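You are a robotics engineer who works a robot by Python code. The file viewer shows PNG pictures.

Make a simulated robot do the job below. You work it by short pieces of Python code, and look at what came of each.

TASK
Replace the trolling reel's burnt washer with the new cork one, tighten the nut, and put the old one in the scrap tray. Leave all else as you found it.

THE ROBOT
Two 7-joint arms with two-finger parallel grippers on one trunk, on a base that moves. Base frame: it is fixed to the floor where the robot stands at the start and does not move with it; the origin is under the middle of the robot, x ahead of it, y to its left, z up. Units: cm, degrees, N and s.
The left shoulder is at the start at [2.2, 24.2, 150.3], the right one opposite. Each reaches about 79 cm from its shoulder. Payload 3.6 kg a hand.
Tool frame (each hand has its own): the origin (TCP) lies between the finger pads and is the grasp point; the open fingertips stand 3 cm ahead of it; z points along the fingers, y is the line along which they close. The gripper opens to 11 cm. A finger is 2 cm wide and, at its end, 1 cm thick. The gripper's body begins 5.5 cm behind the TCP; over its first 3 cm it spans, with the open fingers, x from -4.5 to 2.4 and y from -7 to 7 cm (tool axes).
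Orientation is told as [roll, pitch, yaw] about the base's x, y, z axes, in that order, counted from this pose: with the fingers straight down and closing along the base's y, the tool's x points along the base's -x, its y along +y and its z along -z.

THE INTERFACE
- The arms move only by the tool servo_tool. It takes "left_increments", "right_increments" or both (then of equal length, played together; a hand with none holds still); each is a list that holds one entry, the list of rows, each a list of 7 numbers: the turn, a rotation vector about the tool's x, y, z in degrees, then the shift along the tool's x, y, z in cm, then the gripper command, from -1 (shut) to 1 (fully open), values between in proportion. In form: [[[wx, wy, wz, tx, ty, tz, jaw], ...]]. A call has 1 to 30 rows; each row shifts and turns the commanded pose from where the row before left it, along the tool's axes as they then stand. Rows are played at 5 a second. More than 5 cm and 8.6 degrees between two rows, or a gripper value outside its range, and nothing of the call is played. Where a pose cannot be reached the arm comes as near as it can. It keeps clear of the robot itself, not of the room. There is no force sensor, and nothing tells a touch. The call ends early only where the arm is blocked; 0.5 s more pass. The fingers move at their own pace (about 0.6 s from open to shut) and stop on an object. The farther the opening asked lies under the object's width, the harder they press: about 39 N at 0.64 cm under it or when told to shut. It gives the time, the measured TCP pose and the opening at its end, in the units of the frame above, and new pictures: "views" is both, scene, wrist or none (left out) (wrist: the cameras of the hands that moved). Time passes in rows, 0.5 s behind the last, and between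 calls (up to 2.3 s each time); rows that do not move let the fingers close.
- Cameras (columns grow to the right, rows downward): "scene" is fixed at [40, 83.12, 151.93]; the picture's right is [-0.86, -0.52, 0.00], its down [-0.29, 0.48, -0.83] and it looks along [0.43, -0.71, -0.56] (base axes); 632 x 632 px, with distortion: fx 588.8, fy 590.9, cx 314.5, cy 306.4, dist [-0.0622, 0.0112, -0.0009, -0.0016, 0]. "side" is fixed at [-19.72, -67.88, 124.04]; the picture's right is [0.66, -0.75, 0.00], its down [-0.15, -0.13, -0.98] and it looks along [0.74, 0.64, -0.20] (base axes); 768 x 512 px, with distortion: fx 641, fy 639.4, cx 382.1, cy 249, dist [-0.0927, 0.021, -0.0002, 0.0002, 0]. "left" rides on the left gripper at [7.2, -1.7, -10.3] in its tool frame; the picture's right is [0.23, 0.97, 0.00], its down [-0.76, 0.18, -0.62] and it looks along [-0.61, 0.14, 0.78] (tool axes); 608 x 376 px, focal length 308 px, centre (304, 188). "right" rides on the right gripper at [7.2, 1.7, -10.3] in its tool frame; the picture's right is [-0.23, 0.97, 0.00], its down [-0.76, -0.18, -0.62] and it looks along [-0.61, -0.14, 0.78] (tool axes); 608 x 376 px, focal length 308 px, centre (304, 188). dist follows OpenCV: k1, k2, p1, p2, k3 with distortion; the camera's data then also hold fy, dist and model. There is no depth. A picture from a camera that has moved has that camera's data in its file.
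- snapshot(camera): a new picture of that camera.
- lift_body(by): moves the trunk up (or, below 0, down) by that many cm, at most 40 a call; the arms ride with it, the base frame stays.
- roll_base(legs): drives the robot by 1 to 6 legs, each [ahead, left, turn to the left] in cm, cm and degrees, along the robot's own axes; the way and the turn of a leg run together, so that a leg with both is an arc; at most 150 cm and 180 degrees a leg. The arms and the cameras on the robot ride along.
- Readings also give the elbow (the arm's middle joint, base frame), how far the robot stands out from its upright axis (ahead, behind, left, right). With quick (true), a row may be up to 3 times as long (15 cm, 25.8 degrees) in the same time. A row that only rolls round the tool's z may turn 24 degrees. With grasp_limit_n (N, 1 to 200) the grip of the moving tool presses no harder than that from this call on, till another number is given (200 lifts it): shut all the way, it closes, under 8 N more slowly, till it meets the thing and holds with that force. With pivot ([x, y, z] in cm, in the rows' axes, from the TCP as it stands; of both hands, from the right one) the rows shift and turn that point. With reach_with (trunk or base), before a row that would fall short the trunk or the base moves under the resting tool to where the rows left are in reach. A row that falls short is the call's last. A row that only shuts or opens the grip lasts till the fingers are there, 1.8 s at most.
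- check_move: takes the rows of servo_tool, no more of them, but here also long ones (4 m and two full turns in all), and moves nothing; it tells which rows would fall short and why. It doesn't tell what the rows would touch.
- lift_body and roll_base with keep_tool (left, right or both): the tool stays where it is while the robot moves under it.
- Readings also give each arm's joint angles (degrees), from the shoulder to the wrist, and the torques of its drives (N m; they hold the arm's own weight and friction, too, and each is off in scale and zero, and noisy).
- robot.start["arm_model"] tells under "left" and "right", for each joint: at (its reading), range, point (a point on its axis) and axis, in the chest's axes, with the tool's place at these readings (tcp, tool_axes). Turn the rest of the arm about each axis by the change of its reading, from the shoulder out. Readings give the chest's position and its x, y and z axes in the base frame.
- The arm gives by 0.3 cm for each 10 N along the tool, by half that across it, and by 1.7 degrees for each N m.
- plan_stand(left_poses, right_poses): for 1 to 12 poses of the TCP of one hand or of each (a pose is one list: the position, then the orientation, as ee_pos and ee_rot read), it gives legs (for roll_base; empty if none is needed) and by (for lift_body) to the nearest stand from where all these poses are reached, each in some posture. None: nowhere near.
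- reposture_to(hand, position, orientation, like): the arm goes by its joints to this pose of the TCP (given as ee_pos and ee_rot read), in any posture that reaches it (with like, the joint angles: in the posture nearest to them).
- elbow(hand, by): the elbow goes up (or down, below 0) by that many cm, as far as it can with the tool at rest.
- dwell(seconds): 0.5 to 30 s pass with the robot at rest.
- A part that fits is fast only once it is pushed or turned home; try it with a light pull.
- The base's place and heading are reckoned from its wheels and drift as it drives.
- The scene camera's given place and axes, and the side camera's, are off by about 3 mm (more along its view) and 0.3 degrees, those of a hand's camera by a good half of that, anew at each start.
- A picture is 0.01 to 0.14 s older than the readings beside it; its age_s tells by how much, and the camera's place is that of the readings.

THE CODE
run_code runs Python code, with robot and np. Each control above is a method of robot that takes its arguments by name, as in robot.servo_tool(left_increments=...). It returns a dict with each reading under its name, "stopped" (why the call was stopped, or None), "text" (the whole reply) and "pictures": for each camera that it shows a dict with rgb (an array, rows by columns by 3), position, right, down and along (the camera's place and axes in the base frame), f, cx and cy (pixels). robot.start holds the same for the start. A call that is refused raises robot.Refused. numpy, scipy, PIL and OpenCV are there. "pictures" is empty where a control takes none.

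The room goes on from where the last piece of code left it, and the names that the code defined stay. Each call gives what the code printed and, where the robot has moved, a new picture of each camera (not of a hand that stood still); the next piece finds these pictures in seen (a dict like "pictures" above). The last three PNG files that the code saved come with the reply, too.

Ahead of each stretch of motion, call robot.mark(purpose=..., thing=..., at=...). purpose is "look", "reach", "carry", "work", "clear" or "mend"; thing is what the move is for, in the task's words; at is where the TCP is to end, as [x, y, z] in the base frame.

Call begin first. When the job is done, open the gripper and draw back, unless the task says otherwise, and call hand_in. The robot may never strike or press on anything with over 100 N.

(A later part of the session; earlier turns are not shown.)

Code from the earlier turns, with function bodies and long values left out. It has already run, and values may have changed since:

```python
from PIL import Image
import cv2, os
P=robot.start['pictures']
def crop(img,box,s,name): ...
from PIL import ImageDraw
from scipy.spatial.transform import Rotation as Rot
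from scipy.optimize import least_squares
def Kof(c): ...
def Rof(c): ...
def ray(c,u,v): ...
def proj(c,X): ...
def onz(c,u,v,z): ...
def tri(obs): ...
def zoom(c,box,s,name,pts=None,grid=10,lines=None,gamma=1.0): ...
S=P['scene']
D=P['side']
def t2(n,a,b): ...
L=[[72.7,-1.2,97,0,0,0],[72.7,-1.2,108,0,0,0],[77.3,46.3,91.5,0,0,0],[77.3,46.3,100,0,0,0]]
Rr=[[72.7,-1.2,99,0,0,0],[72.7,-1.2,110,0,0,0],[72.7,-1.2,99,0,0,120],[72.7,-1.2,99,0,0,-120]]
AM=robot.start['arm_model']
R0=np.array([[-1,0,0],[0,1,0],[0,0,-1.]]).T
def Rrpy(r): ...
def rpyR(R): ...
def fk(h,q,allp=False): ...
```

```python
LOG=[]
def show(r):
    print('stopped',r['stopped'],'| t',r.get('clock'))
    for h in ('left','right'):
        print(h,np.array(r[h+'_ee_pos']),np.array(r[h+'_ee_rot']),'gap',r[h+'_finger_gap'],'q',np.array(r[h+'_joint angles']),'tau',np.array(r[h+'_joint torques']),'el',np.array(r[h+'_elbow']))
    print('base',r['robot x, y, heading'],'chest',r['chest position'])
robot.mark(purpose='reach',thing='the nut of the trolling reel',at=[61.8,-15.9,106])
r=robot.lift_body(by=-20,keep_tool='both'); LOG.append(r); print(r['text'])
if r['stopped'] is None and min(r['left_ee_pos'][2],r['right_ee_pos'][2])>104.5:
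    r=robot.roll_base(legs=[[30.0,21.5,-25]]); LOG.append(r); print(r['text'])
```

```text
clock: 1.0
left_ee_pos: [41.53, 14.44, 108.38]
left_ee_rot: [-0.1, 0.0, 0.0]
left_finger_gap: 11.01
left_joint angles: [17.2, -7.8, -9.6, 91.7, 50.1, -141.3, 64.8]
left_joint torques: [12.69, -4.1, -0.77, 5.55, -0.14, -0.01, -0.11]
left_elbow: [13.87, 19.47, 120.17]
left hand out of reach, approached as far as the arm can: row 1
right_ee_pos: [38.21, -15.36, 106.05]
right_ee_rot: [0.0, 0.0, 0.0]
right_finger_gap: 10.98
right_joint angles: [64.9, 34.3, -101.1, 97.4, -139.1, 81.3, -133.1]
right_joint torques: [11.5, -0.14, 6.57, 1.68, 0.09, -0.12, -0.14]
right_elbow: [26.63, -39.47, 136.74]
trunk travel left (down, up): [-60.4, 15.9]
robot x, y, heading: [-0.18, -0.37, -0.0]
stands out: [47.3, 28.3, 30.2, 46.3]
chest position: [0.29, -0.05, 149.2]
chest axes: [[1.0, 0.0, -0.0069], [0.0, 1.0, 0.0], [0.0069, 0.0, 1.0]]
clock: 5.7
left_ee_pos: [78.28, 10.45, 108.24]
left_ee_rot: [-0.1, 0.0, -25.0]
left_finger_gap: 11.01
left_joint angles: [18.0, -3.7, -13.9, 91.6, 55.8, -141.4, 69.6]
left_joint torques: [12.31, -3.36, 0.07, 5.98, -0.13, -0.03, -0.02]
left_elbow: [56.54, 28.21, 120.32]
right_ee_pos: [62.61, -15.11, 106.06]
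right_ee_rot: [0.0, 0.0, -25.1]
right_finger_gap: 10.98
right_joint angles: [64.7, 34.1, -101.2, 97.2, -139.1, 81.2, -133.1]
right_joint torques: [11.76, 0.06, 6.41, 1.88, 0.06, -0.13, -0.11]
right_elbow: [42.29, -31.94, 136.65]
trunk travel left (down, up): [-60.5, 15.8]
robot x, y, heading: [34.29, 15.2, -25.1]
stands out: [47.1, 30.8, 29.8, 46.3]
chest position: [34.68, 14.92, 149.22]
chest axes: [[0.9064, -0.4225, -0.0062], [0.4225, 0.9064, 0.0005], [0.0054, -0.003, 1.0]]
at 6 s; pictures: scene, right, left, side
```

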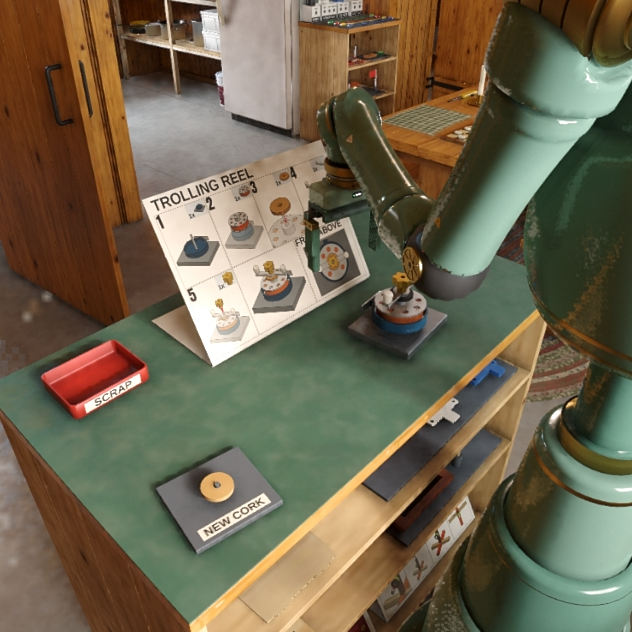

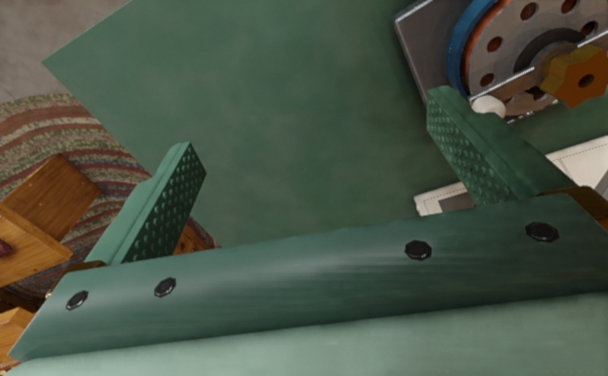

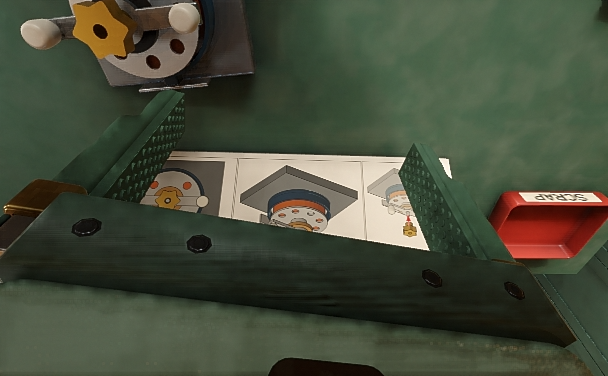

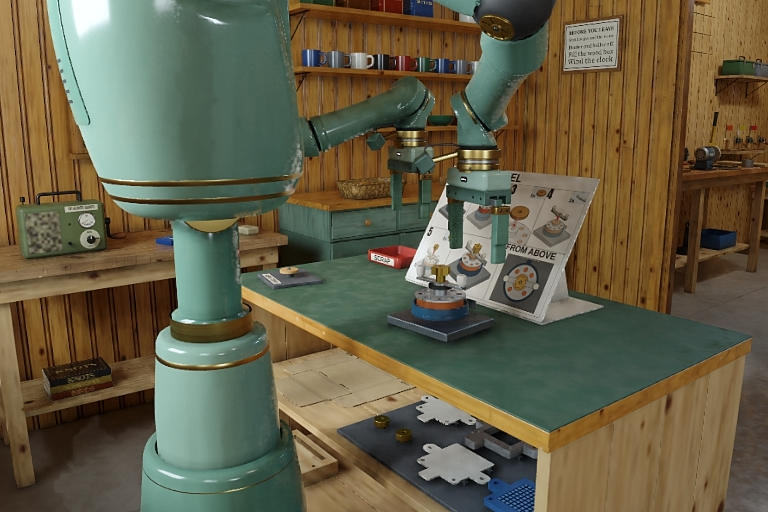

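```python
cur=r
V0={k:dict(v) for k,v in seen.items()}
def chest(r,dz=0): return np.array(r['chest position'])+[0,0,dz], np.array(r['chest axes']).T
def fkw(h,q,ch):
    X,R,p=fk(h,q,True); return ch[0]+ch[1]@X, ch[1]@R, ch[0]+p@ch[1].T
def ik(h,X,R,q0,ch,elz=None,wreg=1e-3):
    rg=np.array(AM[h]['range'])
    q0=np.clip(np.array(q0,float),rg[:,0]+.01,rg[:,1]-.01)
    def f(q):
        x,r_,p=fkw(h,q,ch)
        e=[x-X,np.degrees(Rot.from_matrix(r_@R.T).as_rotvec())*0.5,wreg*(q-q0)]
        if elz is not None: e.append([0.3*(p[3][2]-elz)])
        return np.concatenate(e)
    s=least_squares(f,q0,bounds=(rg[:,0],rg[:,1])); return s.x,np.linalg.norm(s.fun[:6]),fkw(h,s.x,ch)[2][3]
for h in ('left','right'):
    print(h,fkw(h,cur[h+'_joint angles'],chest(cur))[0],cur[h+'_ee_pos'])
for dz in (0,-10,-15,-20):
    q=cur['left_joint angles']
    for ez in (120,125,130,135,140,145):
        q,e,el=ik('left',np.array(cur['left_ee_pos']),Rrpy(cur['left_ee_rot']),q,chest(cur,dz),elz=ez+dz*0.5); print(dz,q,round(e,2),el)
zoom(V0['left'],(0,0,270,110),4.4,'a.png')
zoom(V0['right'],(380,0,608,150),5,'b.png')
```

```text
left [ 78.2   10.55 108.4 ] [78.28, 10.45, 108.24]
right [ 62.47 -14.97 106.14] [62.61, -15.11, 106.06]
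0 [  17.95   -4.3   -13.24   91.13   54.47 -140.55   68.31] 0.02 [ 56.36  28.19 120.5 ]
0 [  32.54   20.83  -47.02   91.08   79.71 -122.85   86.92] 0.0 [ 66.48  36.83 125.  ]
0 [  46.02   28.65  -68.16   91.08   86.09 -106.68   89.36] 0.0 [ 71.26  38.44 130.  ]
0 [ 59.75  31.18 -87.96  91.07  90.56 -91.83  89.81] 0.0 [ 74.48  38.12 135.  ]
0 [  73.1    29.65 -107.08   91.07   94.83  -77.11   89.12] 0.0 [ 76.59  36.43 140.  ]
0 [  85.33   24.24 -125.56   91.07  100.04  -61.45   87.04] 0.0 [ 77.58  33.35 145.  ]
-10 [  35.     16.89  -36.21  101.91  111.3  -164.    118.45] 0.07 [ 67.2   34.64 115.62]
-10 [  45.17   26.55  -52.    101.87  104.92 -138.25  108.03] 0.0 [ 71.33  37.64 120.  ]
-10 [  57.28   32.56  -68.81  101.87  104.22 -119.7   103.17] 0.0 [ 74.39  39.09 125.  ]
-10 [  69.98   34.97  -85.53  101.87  104.98 -104.19   99.52] 0.0 [ 76.42  39.25 130.  ]
-10 [  82.67   34.27 -102.08  101.86  106.65  -89.7    95.96] 0.0 [ 77.61  38.38 135.  ]
-10 [  94.63   30.57 -118.09  101.86  109.43  -75.2    91.79] 0.0 [ 77.97  36.48 140.  ]
-15 [  45.36   23.02  -43.77  105.06  126.02 -164.    128.96] 0.27 [ 71.3   35.95 114.89]
-15 [  51.21   27.34  -51.83  104.88  119.04 -147.95  119.45] 0.0 [ 73.11  37.26 117.5 ]
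-15 [  62.81   33.22  -67.56  104.87  114.25 -126.74  109.93] 0.0 [ 75.56  38.92 122.5 ]
-15 [  75.13   35.85  -83.45  104.87  113.3  -110.42  103.97] 0.0 [ 77.06  39.42 127.5 ]
-15 [ 87.61  35.6  -99.36 104.87 113.97 -95.72  98.8 ] 0.0 [ 77.8   38.96 132.5 ]
-15 [  99.58   32.54 -114.87  104.87  116.07  -81.41   93.37] 0.0 [ 77.78  37.56 137.5 ]
-20 [  55.15   26.44  -48.56  106.68  137.62 -164.    135.93] 0.47 [ 74.12  36.39 114.18]
-20 [  57.06   27.05  -50.46  106.3   137.26 -161.68  134.77] 0.0 [ 74.56  36.46 115.  ]
-20 [  68.24   33.11  -65.55  106.3   125.14 -134.47  117.11] 0.0 [ 76.49  38.46 120.  ]
-20 [  80.25   36.1   -80.95  106.3   122.22 -116.86  108.37] 0.0 [ 77.52  39.35 125.  ]
-20 [  92.63   36.31  -96.55  106.29  121.94 -101.72  101.41] 0.0 [ 77.8   39.31 130.  ]
-20 [ 104.68   33.8  -111.93  106.29  123.51  -87.4    94.58] 0.0 [ 77.36  38.37 135.  ]
at 6 s; pictures: a.png, b.png
```

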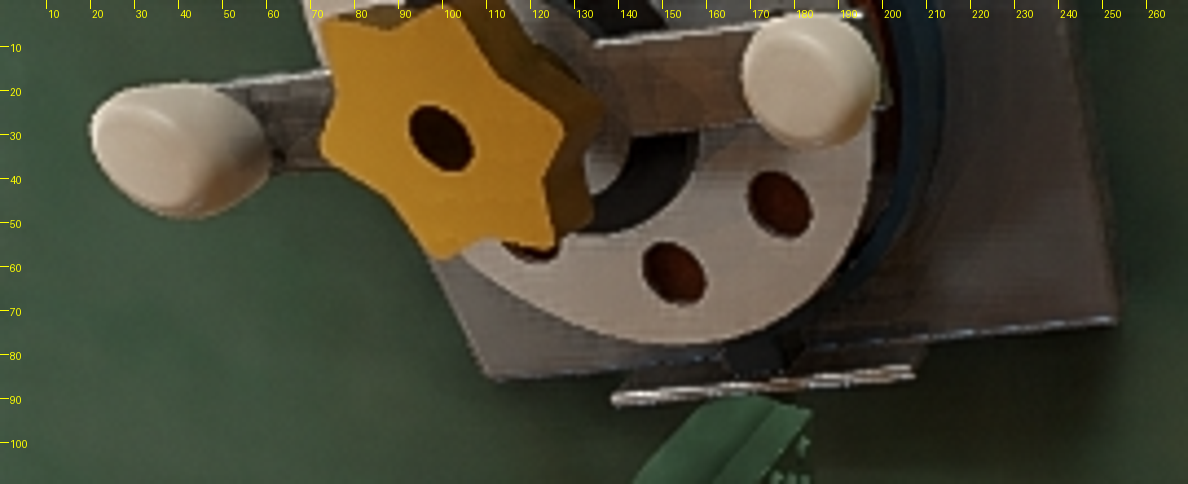

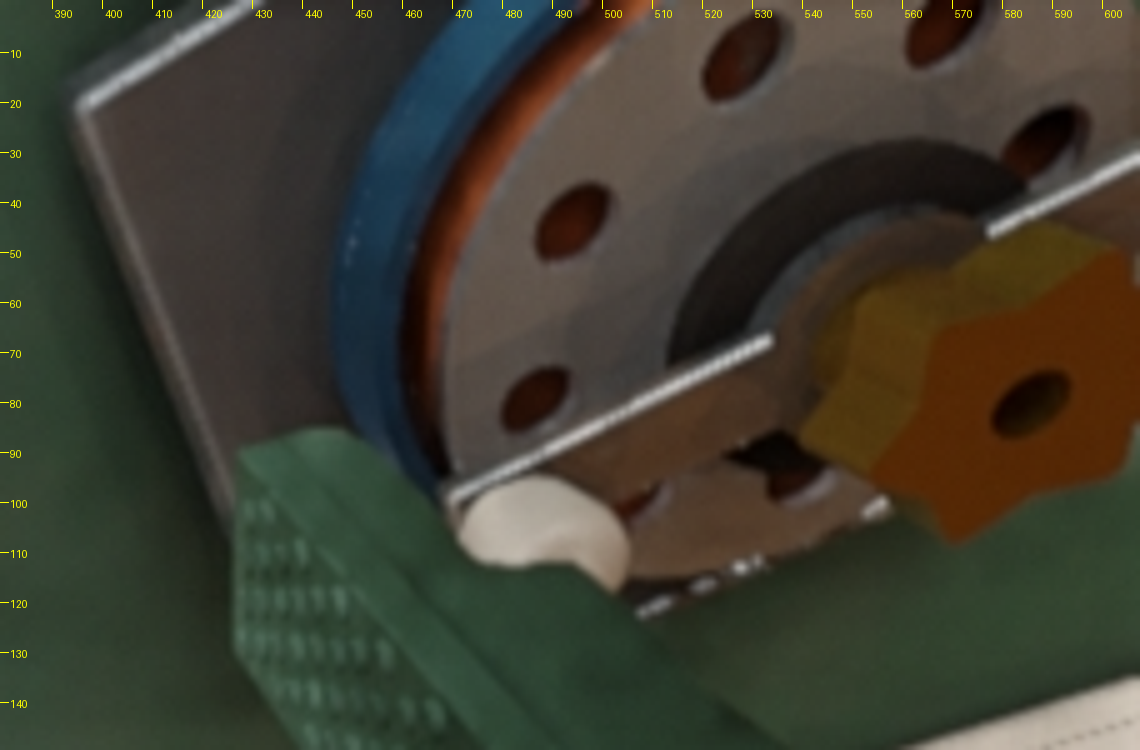

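```python
CL,CR=V0['left'],V0['right']
def Z(box,s,x,y): return (box[0]+x/s-.5, box[1]+y/s-.5)
bl=(0,0);br=(380,0)
X,e=tri([(CL,*Z(bl,4.4,441,138)),(CR,*Z(br,5,1032,404))]); print('nut hole',X,e); NUT=X
for n,a,b in [('tip1',(442,260),(956,546)),('tip2',(321,152),(872,476)),('tip3',(320,18),(938,327)),('tip4',(553,247),(1118,472))]:
    X,e=tri([(CL,*Z(bl,4.4,*a)),(CR,*Z(br,5,*b))]); d=X-NUT; print(n,X,e,np.hypot(*d[:2]),np.degrees(np.arctan2(d[1],d[0])))
for a in [(442,260),(321,152),(320,18),(565,130),(553,247)]:
    d=onz(CL,*Z(bl,4.4,*a),NUT[2])-onz(CL,*Z(bl,4.4,441,138),NUT[2]); print('L',np.hypot(*d[:2]),np.degrees(np.arctan2(d[1],d[0])))
for a in [(956,546),(872,476),(938,327),(1118,472),(1117,248)]:
    d=onz(CR,*Z(br,5,*a),NUT[2])-onz(CR,*Z(br,5,1032,404),NUT[2]); print('R',np.hypot(*d[:2]),np.degrees(np.arctan2(d[1],d[0])))
print('bar edge R',onz(CR,*Z(br,5,450,498),95),onz(CR,*Z(br,5,770,341),95),onz(CR,*Z(br,5,990,232),95),onz(CR,*Z(br,5,1140,158),95))
print('bar edge L',onz(CL,*Z(bl,4.4,220,81),95),onz(CL,*Z(bl,4.4,330,71),95),onz(CL,*Z(bl,4.4,597,44),95),onz(CL,*Z(bl,4.4,860,14),95),onz(CL,*Z(bl,4.4,890,108),95),onz(CL,*Z(bl,4.4,633,135),95))
print('plate',onz(CL,*Z(bl,4.4,492,379),88.35),onz(CL,*Z(bl,4.4,1115,321),88.35),onz(CR,*Z(br,5,80,110),88.35))
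for dz in (0,-8,-12,-16,-20):
    ch=chest(cur,dz); print('dz',dz)
    for h,X,rp in [('right',[72.7,-1.2,99],[0,0,-25]),('left',[72.7,-1.2,96],[0,0,-5]),('left',[72.7,-1.2,104],[0,0,-5]),('left',[77.3,46.3,91.5],[0,0,-5]),('left',[73,17,90],[0,0,-5]),('left',[107,38.8,91],[0,-30,0])]:
        q,e,el=ik(h,np.array(X),Rrpy(rp),cur[h+'_joint angles'] if h=='right' else [60,30,-80,90,90,-100,90],ch); print('  ',h,X,q,round(e,2),el)
```

```text
nut hole [72.43 -1.03 97.73] [array([ 0.12, -0.79]), array([-0.14,  0.82])]
tip1 [73.92 -2.08 97.67] [array([ 0.05, -0.31]), array([-0.03,  0.32])] 1.8234321358503314 -34.88756167208307
tip2 [72.22 -2.77 97.74] [array([ 0.18, -1.11]), array([-0.13,  1.12])] 1.747497544312766 -96.66119908818142
tip3 [70.78 -1.74 97.68] [array([ 0.15, -1.33]), array([-0.24,  1.34])] 1.7952642867603874 -156.91204665706408
tip4 [74.07 -0.32 97.71] [array([ 0.14, -0.7 ]), array([-0.12,  0.74])] 1.7876487316065854 23.404708446691032
L 1.7659456756221819 -33.89328388048922
L 1.7736101165522826 -96.04919323091457
L 1.7716483624719144 -157.04296219004755
L 1.7758140160081888 81.4265846576786
L 1.788810894262891 23.764315890210586
R 1.8239562701109193 -36.218826165537706
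R 1.7358722480793636 -97.0794957999615
R 1.8562452066674118 -157.33114541598414
R 1.7710269954651006 23.25551465706518
R 1.7763549359051278 143.22691662295725
bar edge R [71.01 -6.47 95.  ] [71.5  -2.28 95.  ] [71.79  0.32 95.  ] [71.98  1.97 95.  ]
bar edge L [71.25 -5.65 95.  ] [71.48 -3.89 95.  ] [72.    0.33 95.  ] [72.45  4.42 95.  ] [73.73  4.34 95.  ] [73.26  0.21 95.  ]
plate [77.83 -8.88 88.35] [79.49  5.28 88.35] [65.23 -7.63 88.35]
dz 0
   right [72.7, -1.2, 99] [  56.18   -2.07  -99.     52.73 -136.36   76.4  -138.24] 0.0 [ 51.01 -14.92 131.4 ]
   left [72.7, -1.2, 96] [ 47.32   0.28 -85.57  49.88  74.95 -78.54  98.11] 0.0 [ 66.33  23.82 128.12]
   left [72.7, -1.2, 104] [ 52.64   7.71 -83.52  70.25  82.46 -94.01 112.23] 0.0 [ 69.85  26.66 130.37]
   left [77.3, 46.3, 91.5] [ 28.26  63.19 -85.21  77.54  77.47 -41.1   55.76] 0.0 [ 65.14  56.68 134.65]
   left [73, 17, 90] [ 35.89  28.04 -85.07  73.02  64.84 -68.38  94.61] 0.0 [ 67.2   39.8  125.89]
   left [107, 38.8, 91] [ 44.64  26.09 -67.94  11.13  80.12 -21.52  16.98] 5.46 [ 70.63  37.31 129.12]
dz -8
   right [72.7, -1.2, 99] [  65.35    4.09  -98.79   70.61 -136.12   86.33 -133.41] 0.0 [ 52.08 -19.12 127.59]
   left [72.7, -1.2, 96] [ 52.64   7.71 -83.52  70.25  82.46 -94.01 112.23] 0.0 [ 69.85  26.66 122.37]
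   left [72.7, -1.2, 104] [  61.44   11.6   -84.41   82.64   94.53 -103.72  123.15] 0.0 [ 72.95  27.56 126.45]
   left [77.3, 46.3, 91.5] [ 36.64  75.53 -88.81  95.75  78.31 -48.81  63.89] 0.0 [ 64.86  60.06 132.74]
   left [73, 17, 90] [ 40.31  36.15 -83.27  92.42  71.18 -82.54 105.44] 0.0 [ 69.35  43.17 120.86]
   left [107, 38.8, 91] [ 51.59  28.23 -73.67  11.18  90.2  -30.23  15.09] 0.79 [ 72.69  37.45 123.86]
dz -12
   right [72.7, -1.2, 99] [  69.83    5.94  -98.05   76.65 -134.87   90.59 -132.38] 0.0 [ 52.56 -20.46 125.86]
   left [72.7, -1.2, 96] [ 56.53   9.93 -83.58  77.15  88.11 -99.64 118.02] 0.0 [ 71.41  27.27 120.15]
   left [72.7, -1.2, 104] [  67.22   12.83  -85.75   86.92  101.31 -106.3   127.39] 0.0 [ 74.36  27.63 125.26]
   left [77.3, 46.3, 91.5] [ 41.35  81.   -89.8  103.02  80.95 -53.38  65.62] 0.0 [ 64.11  61.38 131.41]
   left [73, 17, 90] [ 43.49  39.18 -82.86 100.09  75.85 -88.65 110.28] 0.0 [ 70.41  44.23 118.53]
   left [107, 38.8, 91] [ 52.75  40.43 -77.24  34.93  76.72 -37.42  39.52] 0.0 [ 73.03  43.66 122.16]
dz -16
   right [72.7, -1.2, 99] [  74.29    7.29  -96.99   81.35 -133.1    94.54 -131.95] 0.0 [ 52.97 -21.45 124.22]
   left [72.7, -1.2, 96] [  61.44   11.6   -84.41   82.64   94.53 -103.72  123.15] 0.0 [ 72.95  27.56 118.45]
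   left [72.7, -1.2, 104] [  73.54   13.68  -87.19   90.09  108.14 -107.78  130.6 ] 0.0 [ 75.52  27.59 124.43]
   left [77.3, 46.3, 91.5] [ 46.24  86.11 -90.09 109.3   84.77 -58.6   66.51] 0.0 [ 62.99  62.52 129.76]
   left [73, 17, 90] [ 47.52  41.72 -82.86 106.73  81.35 -94.08 114.97] 0.0 [ 71.51  44.96 116.39]
   left [107, 38.8, 91] [ 54.43  47.74 -76.15  48.71  72.46 -44.86  49.57] 0.0 [ 72.92  47.15 120.29]
dz -20
   right [72.7, -1.2, 99] [  78.74    8.25  -95.67   84.86 -130.93   98.27 -132.05] 0.0 [ 53.29 -22.18 122.65]
   left [72.7, -1.2, 96] [  67.22   12.83  -85.75   86.92  101.31 -106.3   127.39] 0.0 [ 74.36  27.63 117.26]
   left [72.7, -1.2, 104] [  80.04   14.21  -88.4    92.2   114.88 -108.67  132.77] 0.0 [ 76.32  27.52 123.8 ]
   left [77.3, 46.3, 91.5] [ 51.18  90.81 -89.55 114.64  89.64 -64.58  67.02] 0.0 [ 61.61  63.51 127.72]
   left [73, 17, 90] [ 52.52  43.82 -83.33 112.41  87.58 -98.71 119.48] 0.0 [ 72.65  45.43 114.5 ]
   left [107, 38.8, 91] [ 56.33  52.65 -74.12  57.69  72.32 -51.9   54.27] 0.0 [ 72.72  49.36 118.09]
at 6 s; pictures: none, as the robot has not moved
```

```python
def pose(r,h): return np.array(r[h+'_ee_pos'],float),Rrpy(r[h+'_ee_rot'])
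def Ryaw(y): return Rrpy([0,0,y])
def J(gap): return float(np.clip(gap/5.5-1,-1,1))
def rows_from(p,R,way):
    rows=[]
    for (P_,R_,j) in way:
        w=np.degrees(Rot.from_matrix(R.T@R_).as_rotvec()); t=R.T@(np.array(P_)-p)
        rows.append([*map(float,w),*map(float,t),float(j)]); p,R=np.array(P_,float),R_
    return rows
def ease(n,a=0.25):
    # trapezoid speed profile
    t=(np.arange(n)+.5)/n; v=np.minimum(1,np.minimum(t,1-t)/a) if a>0 else np.ones(n)
    return np.cumsum(v)/v.sum()
def seg(p0,y0,j0,p1,y1,j1,n,a=0.25):
    p0=np.array(p0,float);p1=np.array(p1,float)
    return [(p0+(p1-p0)*s,Ryaw(y0+(y1-y0)*s),j0+(j1-j0)*s) for s in ease(n,a)]
CMD={h:pose(cur,h) for h in ('left','right')}
def mk(left=None,right=None,src=None):
    kw={}
    n=max(len(w) for w in (left,right) if w)
    for h,w in (('left',left),('right',right)):
        if w:
            w=list(w)+[w[-1]]*(n-len(w))
            p,R=(src or CMD)[h]
            kw[h+'_increments']=[rows_from(p,R,w)]
    return kw
def go(left=None,right=None,**opt):
    global cur
    kw=mk(left,right)
    r=robot.servo_tool(**kw,**opt); cur=r; LOG.append(r)
    for h,w in (('left',left),('right',right)):
        if w:
            CMD[h]=(np.array(w[-1][0],float),w[-1][1])
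            p,R=pose(r,h); print(h,'meas-cmd',p-CMD[h][0],'rot',np.degrees(Rot.from_matrix(R@CMD[h][1].T).as_rotvec()))
    show(r)
    for l in r['text'].split('\n'):
        if any(k in l for k in ('reach','block','short','stop')): print('!!',l)
    return r
pR=CMD['right'][0]; pL=CMD['left'][0]
wR=seg(pR,-25.1,1,[71.5,-2.5,105],-126.5,J(7),10)
wL=seg(pL,-25,1,[76,25,106],-60,J(7),10,a=0.15)
print(robot.check_move(**mk(wL,wR))['text'])
wR2=seg([71.5,-2.5,105],-126.5,J(7),[72.43,-1.03,102.5],-276.5,J(5),12)
print(robot.check_move(**mk(wL,wR+wR2))['text'])
wL2=seg([76,25,106],-60,0,[72.43,-1.03,103],-96.5,0,6)+seg([72.43,-1.03,103],-96.5,0,[72.43,-1.03,95],-96.5,0,3)
print(robot.check_move(**mk(wL+wL2,seg(pR,-25,1,[62,-25,106],-25,1,5)))['text'])
```

```text
every row is in reach
every row is in reach
every row is in reach
at 6 s; pictures: scene, side
```

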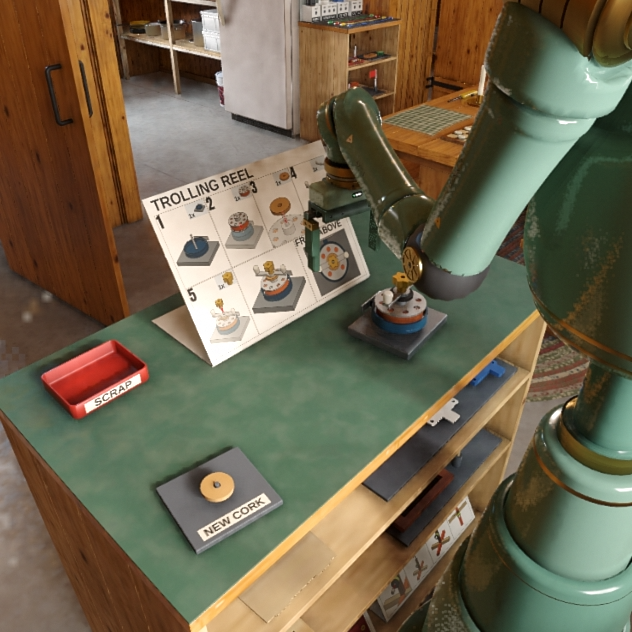

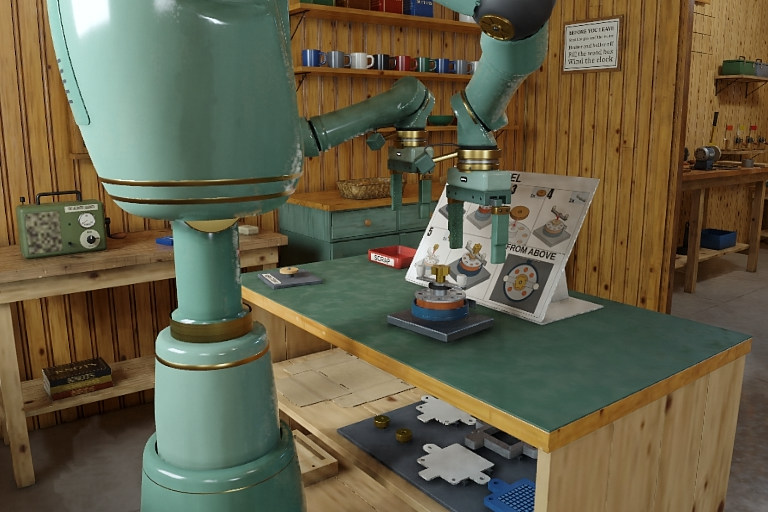

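```python
robot.mark(purpose='reach',thing='the nut',at=[72.43,-1.03,99.2])
wR=seg(pR,-25.1,1,[71.8,-2.0,104.5],-126.5,J(7),12,a=0.2)
wL=seg(pL,-25,1,[74,22,106],-96.5,J(5),12,a=0.2)
print(robot.check_move(**mk(wL,wR))['text'])
try:
    r=go(wL,wR,views='both')
except robot.Refused as e:
    print('refused',e); r=go(wL,wR,views='both',quick=True)
V1=r['pictures']
zoom(V1['right'],(180,0,460,230),4,'a.png')
```

```text
every row is in reach
refused row 3 steps farther than a row can; nothing moved
left meas-cmd [-0.1   0.1  -0.07] rot [ 0.29 -0.13  0.1 ]
right meas-cmd [-0.1   0.04 -0.02] rot [0.  0.  0.2]
stopped None | t 8.8
left [ 73.9   22.1  105.93] [  0.1   0.3 -96.4] gap 4.96 q [   4.3   22.8  -21.3  111.    72.1 -132.9    5.2] tau [ 8.39  2.04  2.88  5.17 -0.16 -0.02 -0.05] el [ 55.64  44.26 120.11]
right [ 71.7   -1.96 104.48] [   0.     0.  -126.3] gap 7.0 q [  58.8    5.6  -92.9   70.3 -144.5   88.8  -35.3] tau [12.82 -2.85  5.74  2.53  0.02 -0.1  -0.15] el [ 50.19 -19.22 132.4 ]
base [34.28, 15.2, -25.1] chest [34.76, 14.85, 148.94]
at 9 s; pictures: scene, right, left, side, a.png
```

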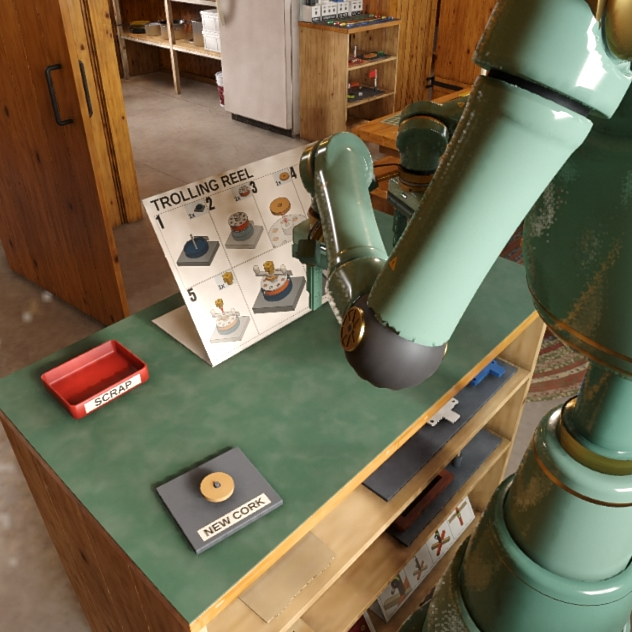

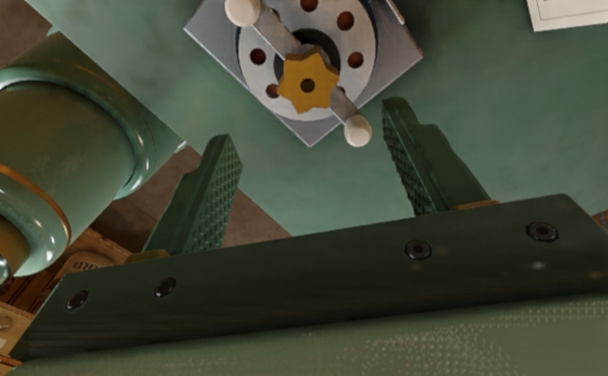

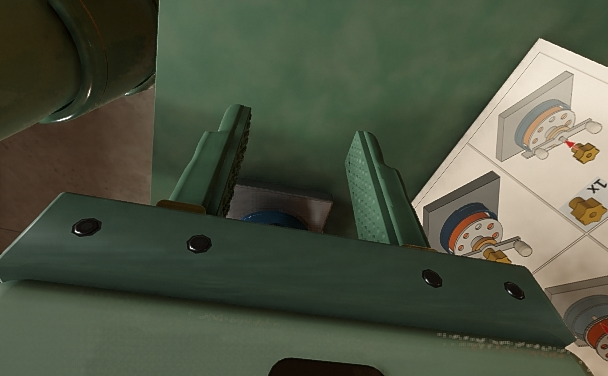

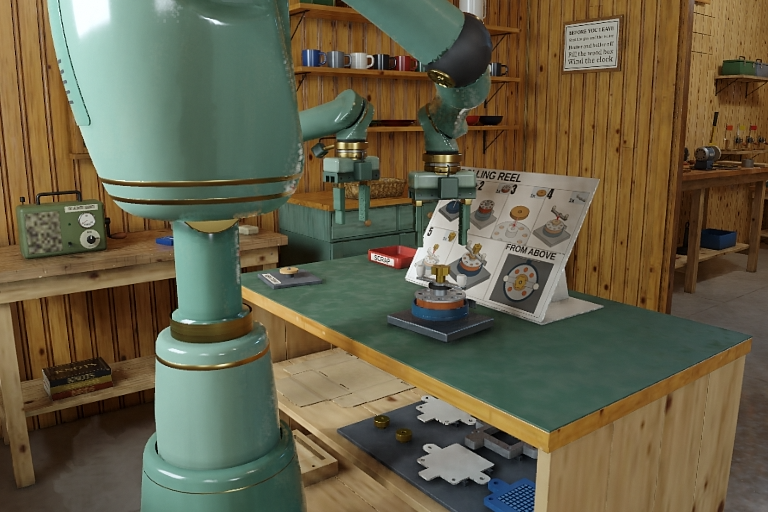

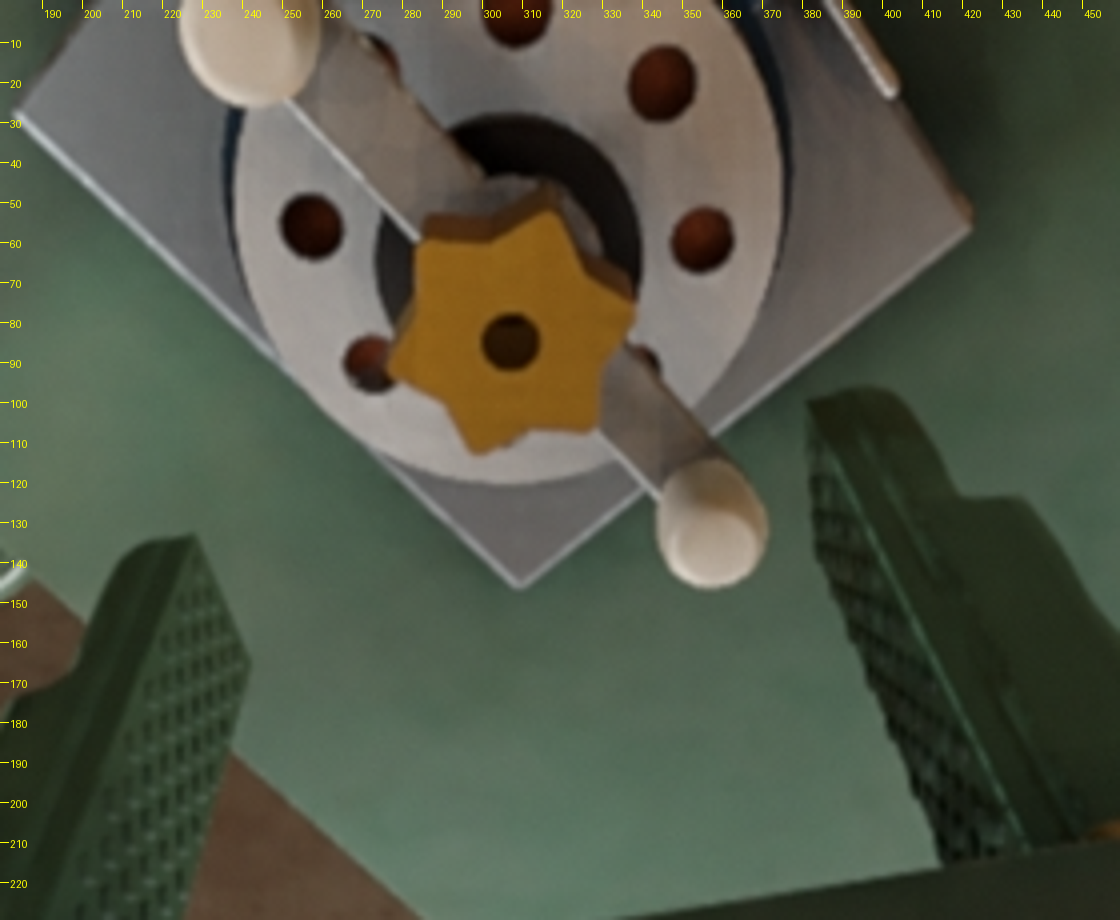

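```python
C1=V1['right']; b=(180,0); R1=cur
print('hole',onz(C1,*Z(b,4,511,342),97.72))
tips=[(551,209),(637,308),(596,431),(477,455),(389,369),(418,241)]
T=np.array([onz(C1,*Z(b,4,*a),97.72) for a in tips]); c=T.mean(0); print(c)
for t in T: d=t-c; print(np.hypot(*d[:2]),np.degrees(np.arctan2(d[1],d[0]))%60)
print(tri([(C1,*Z(b,4,511,342)),(CR,*Z(br,5,1032,404))]))
print(tri([(C1,*Z(b,4,511,342)),(CL,*Z(bl,4.4,441,138))]))
print(tri([(C1,*Z(b,4,511,342)),(CL,*Z(bl,4.4,441,138)),(CR,*Z(br,5,1032,404))]))
print('plate B',tri([(C1,*Z(b,4,519,587)),(CR,*Z(br,5,80,110))]))
def toolcam(c,r,h):
    p,R=pose(r,h); d=dict(c); d['position']=R.T@(c['position']-p)
    for k in ('right','down','along'): d[k]=R.T@c[k]
    return d
TC=toolcam(C1,cur,'right'); print({k:TC[k] for k in ('position','right','down','along')})
for a in [(194,535),(251,662),(806,400),(815,545)]: print('tip',onz(TC,*Z(b,4,*a),3.0))
TCL=toolcam(V1['left'],cur,'left')
zoom(V1['left'],(190,80,420,240),5,'a.png',pts=proj(TCL,[[sx,sy*2.48,3] for sx in(-1,1) for sy in(-1,1)]))
zoom(C1,(190,80,440,240),4.6,'b.png',pts=proj(TC,[[sx,sy*3.5,3] for sx in(-1,1) for sy in(-1,1)]),gamma=0.7)
```

```text
hole [72.95 -1.26 97.72]
[72.98 -1.24 97.72]
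1.812980076057173 24.189122023403314
1.7926681966058209 24.932421052923694
1.8505539607369335 23.420422368962278
1.808852996953488 24.466093598540994
1.795586267026685 24.183405489187464
1.834072905643346 23.945365618401496
(array([72.74, -1.1 , 97.48]), [array([-4.53, -0.6 ]), array([-3.42,  4.06])])
(array([72.61, -1.56, 96.8 ]), [array([0.04, 1.99]), array([2.  , 0.96])])
(array([72.63, -1.14, 97.54]), [array([-5.25,  1.72]), array([2.17, 2.45]), array([-3.78,  3.42])])
plate B (array([65.53, -7.76, 87.79]), [array([-2.18, -0.31]), array([-1.23,  2.87])])
{'position': array([  7.44,   1.87, -10.41]), 'right': array([-0.23,  0.97,  0.  ]), 'down': array([-0.76, -0.18, -0.62]), 'along': array([-0.61, -0.14,  0.78])}
tip [ 1.21 -3.42  3.  ]
tip [-0.72 -3.4   3.  ]
tip [1.25 3.98 3.  ]
tip [-0.65  3.95  3.  ]
at 9 s; pictures: a.png, b.png
```

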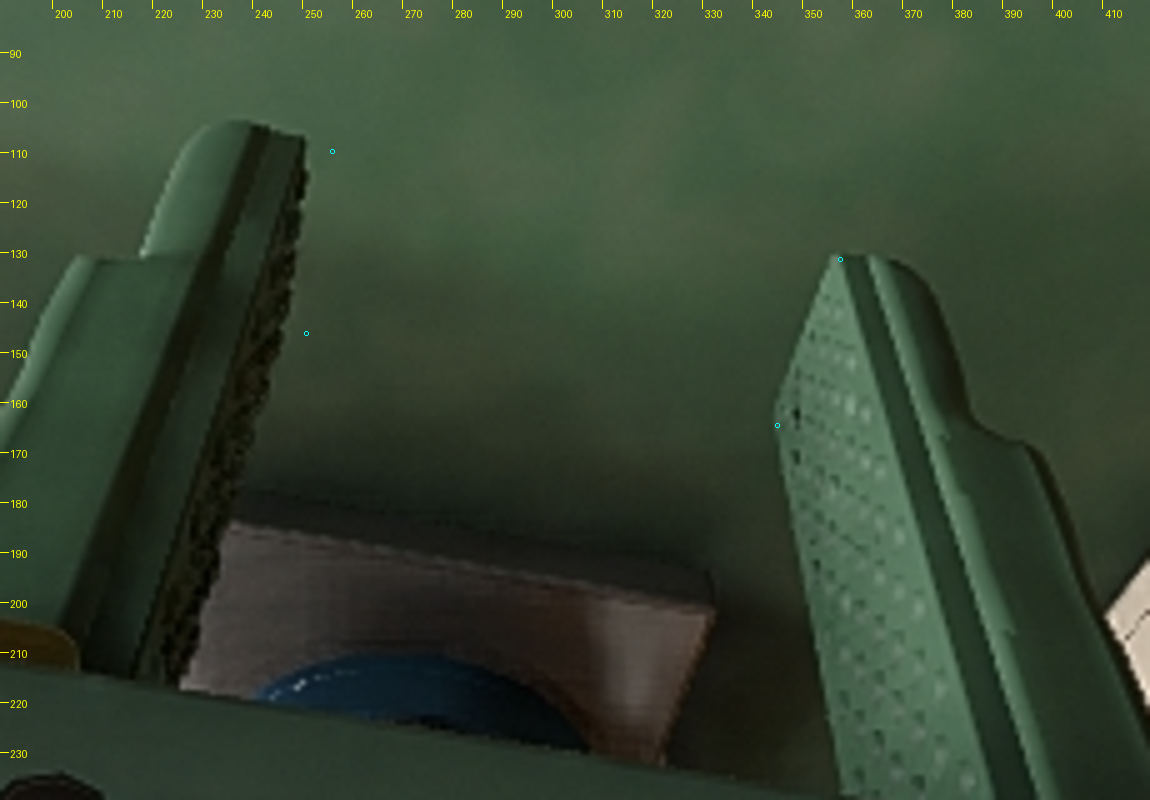

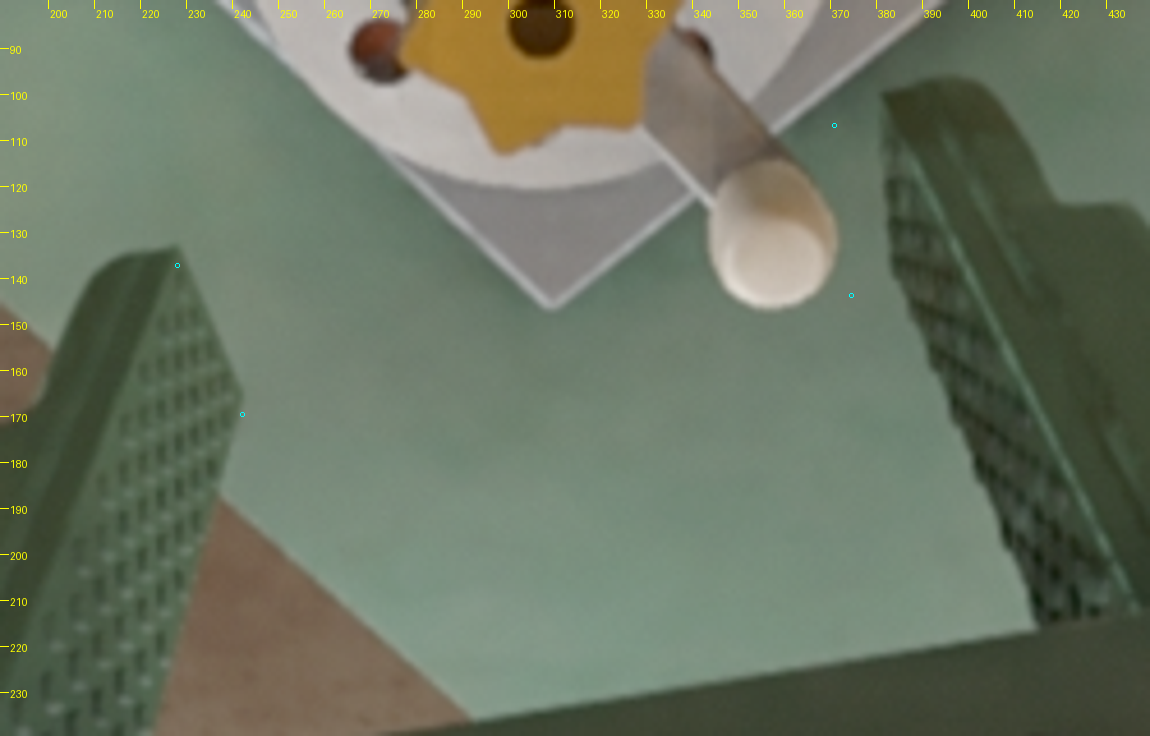

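```python
np.set_printoptions(precision=3,suppress=True,linewidth=170)
for h in ('right','left'):
    for c,r_ in ((P[h],robot.start),(V0[h],LOG[1]),(V1[h],R1),(seen[h],R1)):
        T_=toolcam(c,r_,h); print(h,T_['position'],T_['right'],T_['down'],T_['along'],'| fk-ee',fkw(h,r_[h+'_joint angles'],chest(r_))[0]-r_[h+'_ee_pos'],c['age_s'])
s=robot.snapshot(camera='right'); print(s['text'], s.keys()); print(toolcam(s['pictures']['right'],R1,'right')['position'])
print(R1['text'])
```

```text
right [  7.11   1.8  -10.4 ] [-0.227  0.974 -0.001] [-0.762 -0.178 -0.623] [-0.606 -0.141  0.783] | fk-ee [-0.012  0.053  0.15 ] 0.039
right [  7.306   1.712 -10.29 ] [-0.226  0.974 -0.001] [-0.763 -0.178 -0.622] [-0.606 -0.14   0.783] | fk-ee [-0.143  0.143  0.085] 0.027
right [  7.44    1.868 -10.41 ] [-0.227  0.974  0.002] [-0.762 -0.177 -0.623] [-0.607 -0.143  0.782] | fk-ee [ 0.059  0.097 -0.02 ] 0.032
right [  7.44    1.868 -10.41 ] [-0.227  0.974  0.002] [-0.762 -0.177 -0.623] [-0.607 -0.143  0.782] | fk-ee [ 0.059  0.097 -0.02 ] 0.032
left [  7.19  -1.58 -10.25] [ 0.227  0.974 -0.   ] [-0.762  0.177 -0.623] [-0.607  0.142  0.782] | fk-ee [-0.045 -0.121 -0.075] 0.023
left [  7.399  -1.637 -10.357] [ 0.228  0.974 -0.003] [-0.761  0.176 -0.624] [-0.607  0.144  0.782] | fk-ee [-0.084  0.095  0.161] 0.044
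left [  7.4    -1.691 -10.394] [ 0.226  0.974 -0.001] [-0.761  0.177 -0.624] [-0.608  0.142  0.781] | fk-ee [-0.014 -0.005 -0.055] 0.016
left [  7.4    -1.691 -10.394] [ 0.226  0.974 -0.001] [-0.761  0.177 -0.624] [-0.608  0.142  0.781] | fk-ee [-0.014 -0.005 -0.055] 0.016
taken dict_keys(['stopped', 'text', 'taken', 'pictures'])
[  7.44    1.868 -10.41 ]
clock: 8.8
left_ee_pos: [73.9, 22.1, 105.93]
left_ee_rot: [0.1, 0.3, -96.4]
left_finger_gap: 4.96
left_joint angles: [4.3, 22.8, -21.3, 111.0, 72.1, -132.9, 5.2]
left_joint torques: [8.39, 2.04, 2.88, 5.17, -0.16, -0.02, -0.05]
left_elbow: [55.64, 44.26, 120.11]
right_ee_pos: [71.7, -1.96, 104.48]
right_ee_rot: [0.0, 0.0, -126.3]
right_finger_gap: 7.0
right_joint angles: [58.8, 5.6, -92.9, 70.3, -144.5, 88.8, -35.3]
right_joint torques: [12.82, -2.85, 5.74, 2.53, 0.02, -0.1, -0.15]
right_elbow: [50.19, -19.22, 132.4]
left joints allow a turn about the tool's z of: [180.0, -110.0]
right joints allow a turn about the tool's z of: [220.0, -150.0]
trunk travel left (down, up): [-60.5, 15.8]
robot x, y, heading: [34.28, 15.2, -25.1]
stands out: [46.9, 30.8, 42.3, 30.7]
chest position: [34.76, 14.85, 148.94]
chest axes: [[0.9064, -0.4223, -0.007], [0.4223, 0.9065, -0.0001], [0.0064, -0.0028, 1.0]]
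at 9 s; pictures: none, as the robot has not moved
```

```python
def multi(items,name,s=10,half=18,cols=4,gamma=0.8):
    W=2*half*s; rows=(len(items)+cols-1)//cols
    out=Image.new('RGB',(W*cols,W*rows))
    for i,(c,u,v) in enumerate(items):
        img=(255*(c['rgb']/255.)**gamma).astype(np.uint8)
        M=np.array([[1/s,0,u-(W/2-.5)/s],[0,1/s,v-(W/2-.5)/s]])
        t=cv2.warpAffine(img,M,(W,W),flags=cv2.INTER_CUBIC|cv2.WARP_INVERSE_MAP)
        im=Image.fromarray(t); d=ImageDraw.Draw(im); m=W/2-.5
        for a,b_ in (((m-14,m),(m-4,m)),((m+4,m),(m+14,m)),((m,m-14),(m,m-4)),((m,m+4),(m,m+14))): d.line([a,b_],fill='red')
        d.text((3,3),f'{i}: {u:.1f},{v:.1f}',fill='yellow'); d.rectangle([0,0,W-1,W-1],outline='black')
        out.paste(im,((i%cols)*W,(i//cols)*W))
    out.save(name)
FR=[(V0['right'],190.3,141.5,1,-1,10.98),(V0['right'],206.8,171,-1,-1,10.98),(V0['right'],426.8,89.8,1,1,10.98),(V0['right'],425.8,129,-1,1,10.98),
    (C1,228,133.2,1,-1,7.0),(C1,242.2,165,-1,-1,7.0),(C1,381,99.5,1,1,7.0),(C1,383,137,-1,1,7.0)]
FL=[(V0['left'],184,93,1,-1,11.01),(V0['left'],184.5,131,-1,-1,11.01),(V0['left'],413.5,142.5,1,1,11.01),(V0['left'],397.5,172,-1,1,11.01),
    (V1['left'],250.5,106.8,1,-1,4.96),(V1['left'],246,143,-1,-1,4.96),(V1['left'],356,130.2,1,1,4.96),(V1['left'],344.5,161,-1,1,4.96)]
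multi([f[:3] for f in FR],'a.png',half=15); multi([f[:3] for f in FL],'b.png',half=15)
```

```text
at 9 s; pictures: a.png, b.png
```

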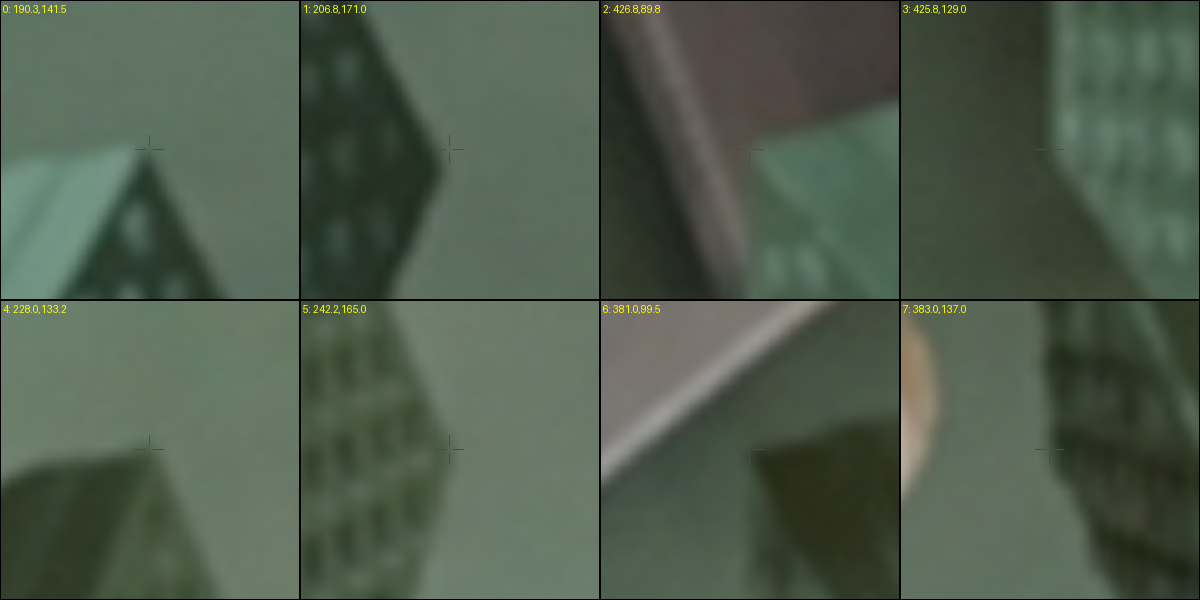

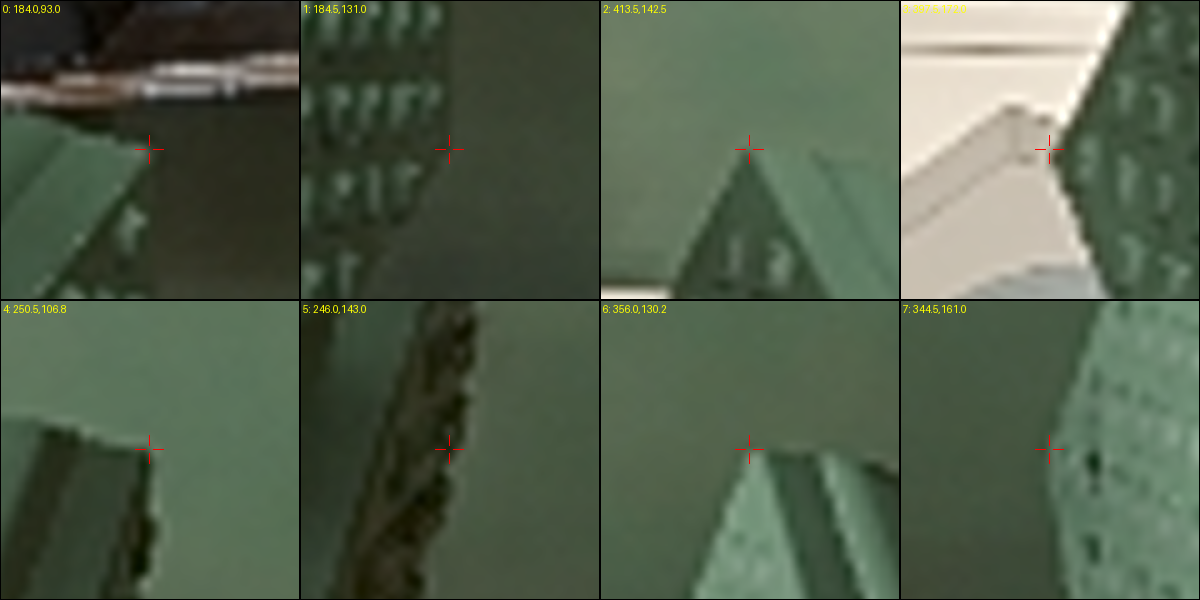

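```python
FR=[(190.1,141.3,1,-1,10.98),(206.3,172.6,-1,-1,10.98),(427.0,89.6,1,1,10.98),(426.0,130,-1,1,10.98),
    (228.2,132.9,1,-1,7.0),(242.4,165,-1,-1,7.0),(380.9,99.5,1,1,7.0),(383.3,138.6,-1,1,7.0)]
FL=[(184.2,93,1,-1,11.01),(184.5,131.6,-1,-1,11.01),(413.3,142.0,1,1,11.01),(397.7,172.7,-1,1,11.01),
    (250.7,107,1,-1,4.96),(356.4,130,1,1,4.96),(344.2,162,-1,1,4.96)]
NOM={'right':dict(position=np.array([7.2,1.7,-10.3]),right=np.array([-.2267,.974,0]),down=np.array([-.762,-.1774,-.6228]),along=np.array([-.6066,-.1412,.7824]),f=307.5,cx=304.,cy=188.),
     'left':dict(position=np.array([7.2,-1.7,-10.3]),right=np.array([.2267,.974,0]),down=np.array([-.762,.1774,-.6228]),along=np.array([-.6066,.1412,.7824]),f=307.5,cx=304.,cy=188.)}
def pert(c,x):
    d=dict(c); d['position']=c['position']+x[:3]; Q=Rot.from_rotvec(np.radians(x[3:6])).as_matrix()
    for k in ('right','down','along'): d[k]=Q@c[k]
    return d
TCAM={}
for h,F in (('right',FR),('left',FL)):
    def f(x):
        c=pert(NOM[h],x); X=[[sx*x[6],sy*(g/2+x[7]),3.0] for u,v,sx,sy,g in F]
        return np.concatenate([((proj(c,X)-np.array(F)[:,:2])/0.4).ravel(),x[:3]/0.2,x[3:6]/0.2,[(x[6]-1)/.1,x[7]/.1]])
    s=least_squares(f,np.r_[np.zeros(6),1,0]); print(h,s.x,np.round(s.fun[:2*len(F)]*.4,1),np.sqrt(np.diag(np.linalg.inv(s.jac.T@s.jac))))
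    TCAM[h]=pert(NOM[h],s.x)
def wcam(h,p,R,img=None):
    c=TCAM[h]; d=dict(c); d['position']=p+R@c['position']
    for k in ('right','down','along'): d[k]=R@c[k]
    if img is not None: d['rgb']=img['rgb'] if isinstance(img,dict) else img
    return d
c0=wcam('right',*pose(LOG[1],'right')); c1=wcam('right',*pose(R1,'right')); cl=wcam('left',*pose(LOG[1],'left'))
print(tri([(c1,*Z(b,4,511,342)),(c0,*Z(br,5,1032,404))]))
print(tri([(c1,*Z(b,4,511,342)),(c0,*Z(br,5,1032,404)),(cl,*Z(bl,4.4,441,138))]))
print('plate B',tri([(c1,*Z(b,4,519,587)),(c0,*Z(br,5,80,110))]))
```

```text
right [-0.139 -0.159  0.174  0.094 -0.019 -0.054  0.982  0.106] [-0.3 -0.5  0.3  0.2 -0.2  0.4  0.1 -0.4 -0.  -0.3  0.1  0.7 -0.3  0.4  0.4 -0.6] [0.06  0.052 0.08  0.164 0.191 0.105 0.009 0.028]
left [ 0.154  0.156 -0.236 -0.096  0.016  0.09   0.981  0.101] [-0.2  0.1 -0.  -0.5  0.2 -0.1 -0.2  0.1  0.3  0.3 -0.  -0.3 -0.   0.4] [0.057 0.052 0.068 0.162 0.191 0.108 0.01  0.021]
(array([72.501, -1.349, 97.552]), [array([-0.07, -0.  ]), array([-0.04,  0.06])])
(array([72.512, -1.326, 97.51 ]), [array([-0.25, -0.69]), array([-0.09, -0.28]), array([-0.74,  0.17])])
plate B (array([65.406, -7.935, 87.985]), [array([0.43, 0.07]), array([ 0.25, -0.57])])
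at 9 s; pictures: none, as the robot has not moved
```

```python
AX=np.array([72.51,-1.33]); ZN=97.53
robot.mark(purpose='reach',thing='the nut',at=[*AX,98.6])
p0=CMD['right'][0]
r=go(right=seg(p0,-126.5,J(7),[AX[0]+0.04,AX[1]-0.02,101.6],-276,J(4.6),10,a=0.25),views='both',quick=True)
R2=r; V2=r['pictures']; c2=wcam('right',*pose(r,'right'),V2['right'])
def circ(cx,cy,z,rad,n=60,a0=0,a1=360): 
    t=np.radians(np.linspace(a0,a1,n)); return np.c_[cx+rad*np.cos(t),cy+rad*np.sin(t),np.full(n,z)]
def star(cx,cy,z,a=24):
    t=np.radians(a+30*np.arange(13)); rr=np.where(np.arange(13)%2==0,1.8,1.3); return np.c_[cx+rr*np.cos(t),cy+rr*np.sin(t),np.full(13,z)]
zoom(c2,(200,20,420,210),5,'a.png',lines=[proj(c2,star(*AX,ZN)),proj(c2,circ(*AX,ZN,0.42))])
print(toolcam(V2['right'],r,'right')['position'])
```

```text
right meas-cmd [-0.04  0.15  0.1 ] rot [ 0.01   0.099 -0.   ]
stopped None | t 11.2
left [ 73.88  22.1  105.94] [  0.1   0.3 -96.3] gap 4.96 q [   4.3   22.8  -21.3  110.8   71.9 -132.6    4.9] tau [ 8.98  1.56  2.9   5.28 -0.14 -0.07 -0.09] el [ 55.74  43.8  120.26]
right [ 72.51  -1.2  101.7 ] [ 0.1  0.  84. ] gap 4.6 q [  55.8    1.3  -92.7   60.8 -144.1   84.4  112. ] tau [12.77 -4.27  5.62  2.02  0.14 -0.1  -0.14] el [ 50.28 -16.67 131.34]
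base [34.28, 15.2, -25.1] chest [34.69, 14.87, 149.09]
[  7.488   1.614 -10.157]
at 11 s; pictures: scene, right, side, a.png
```

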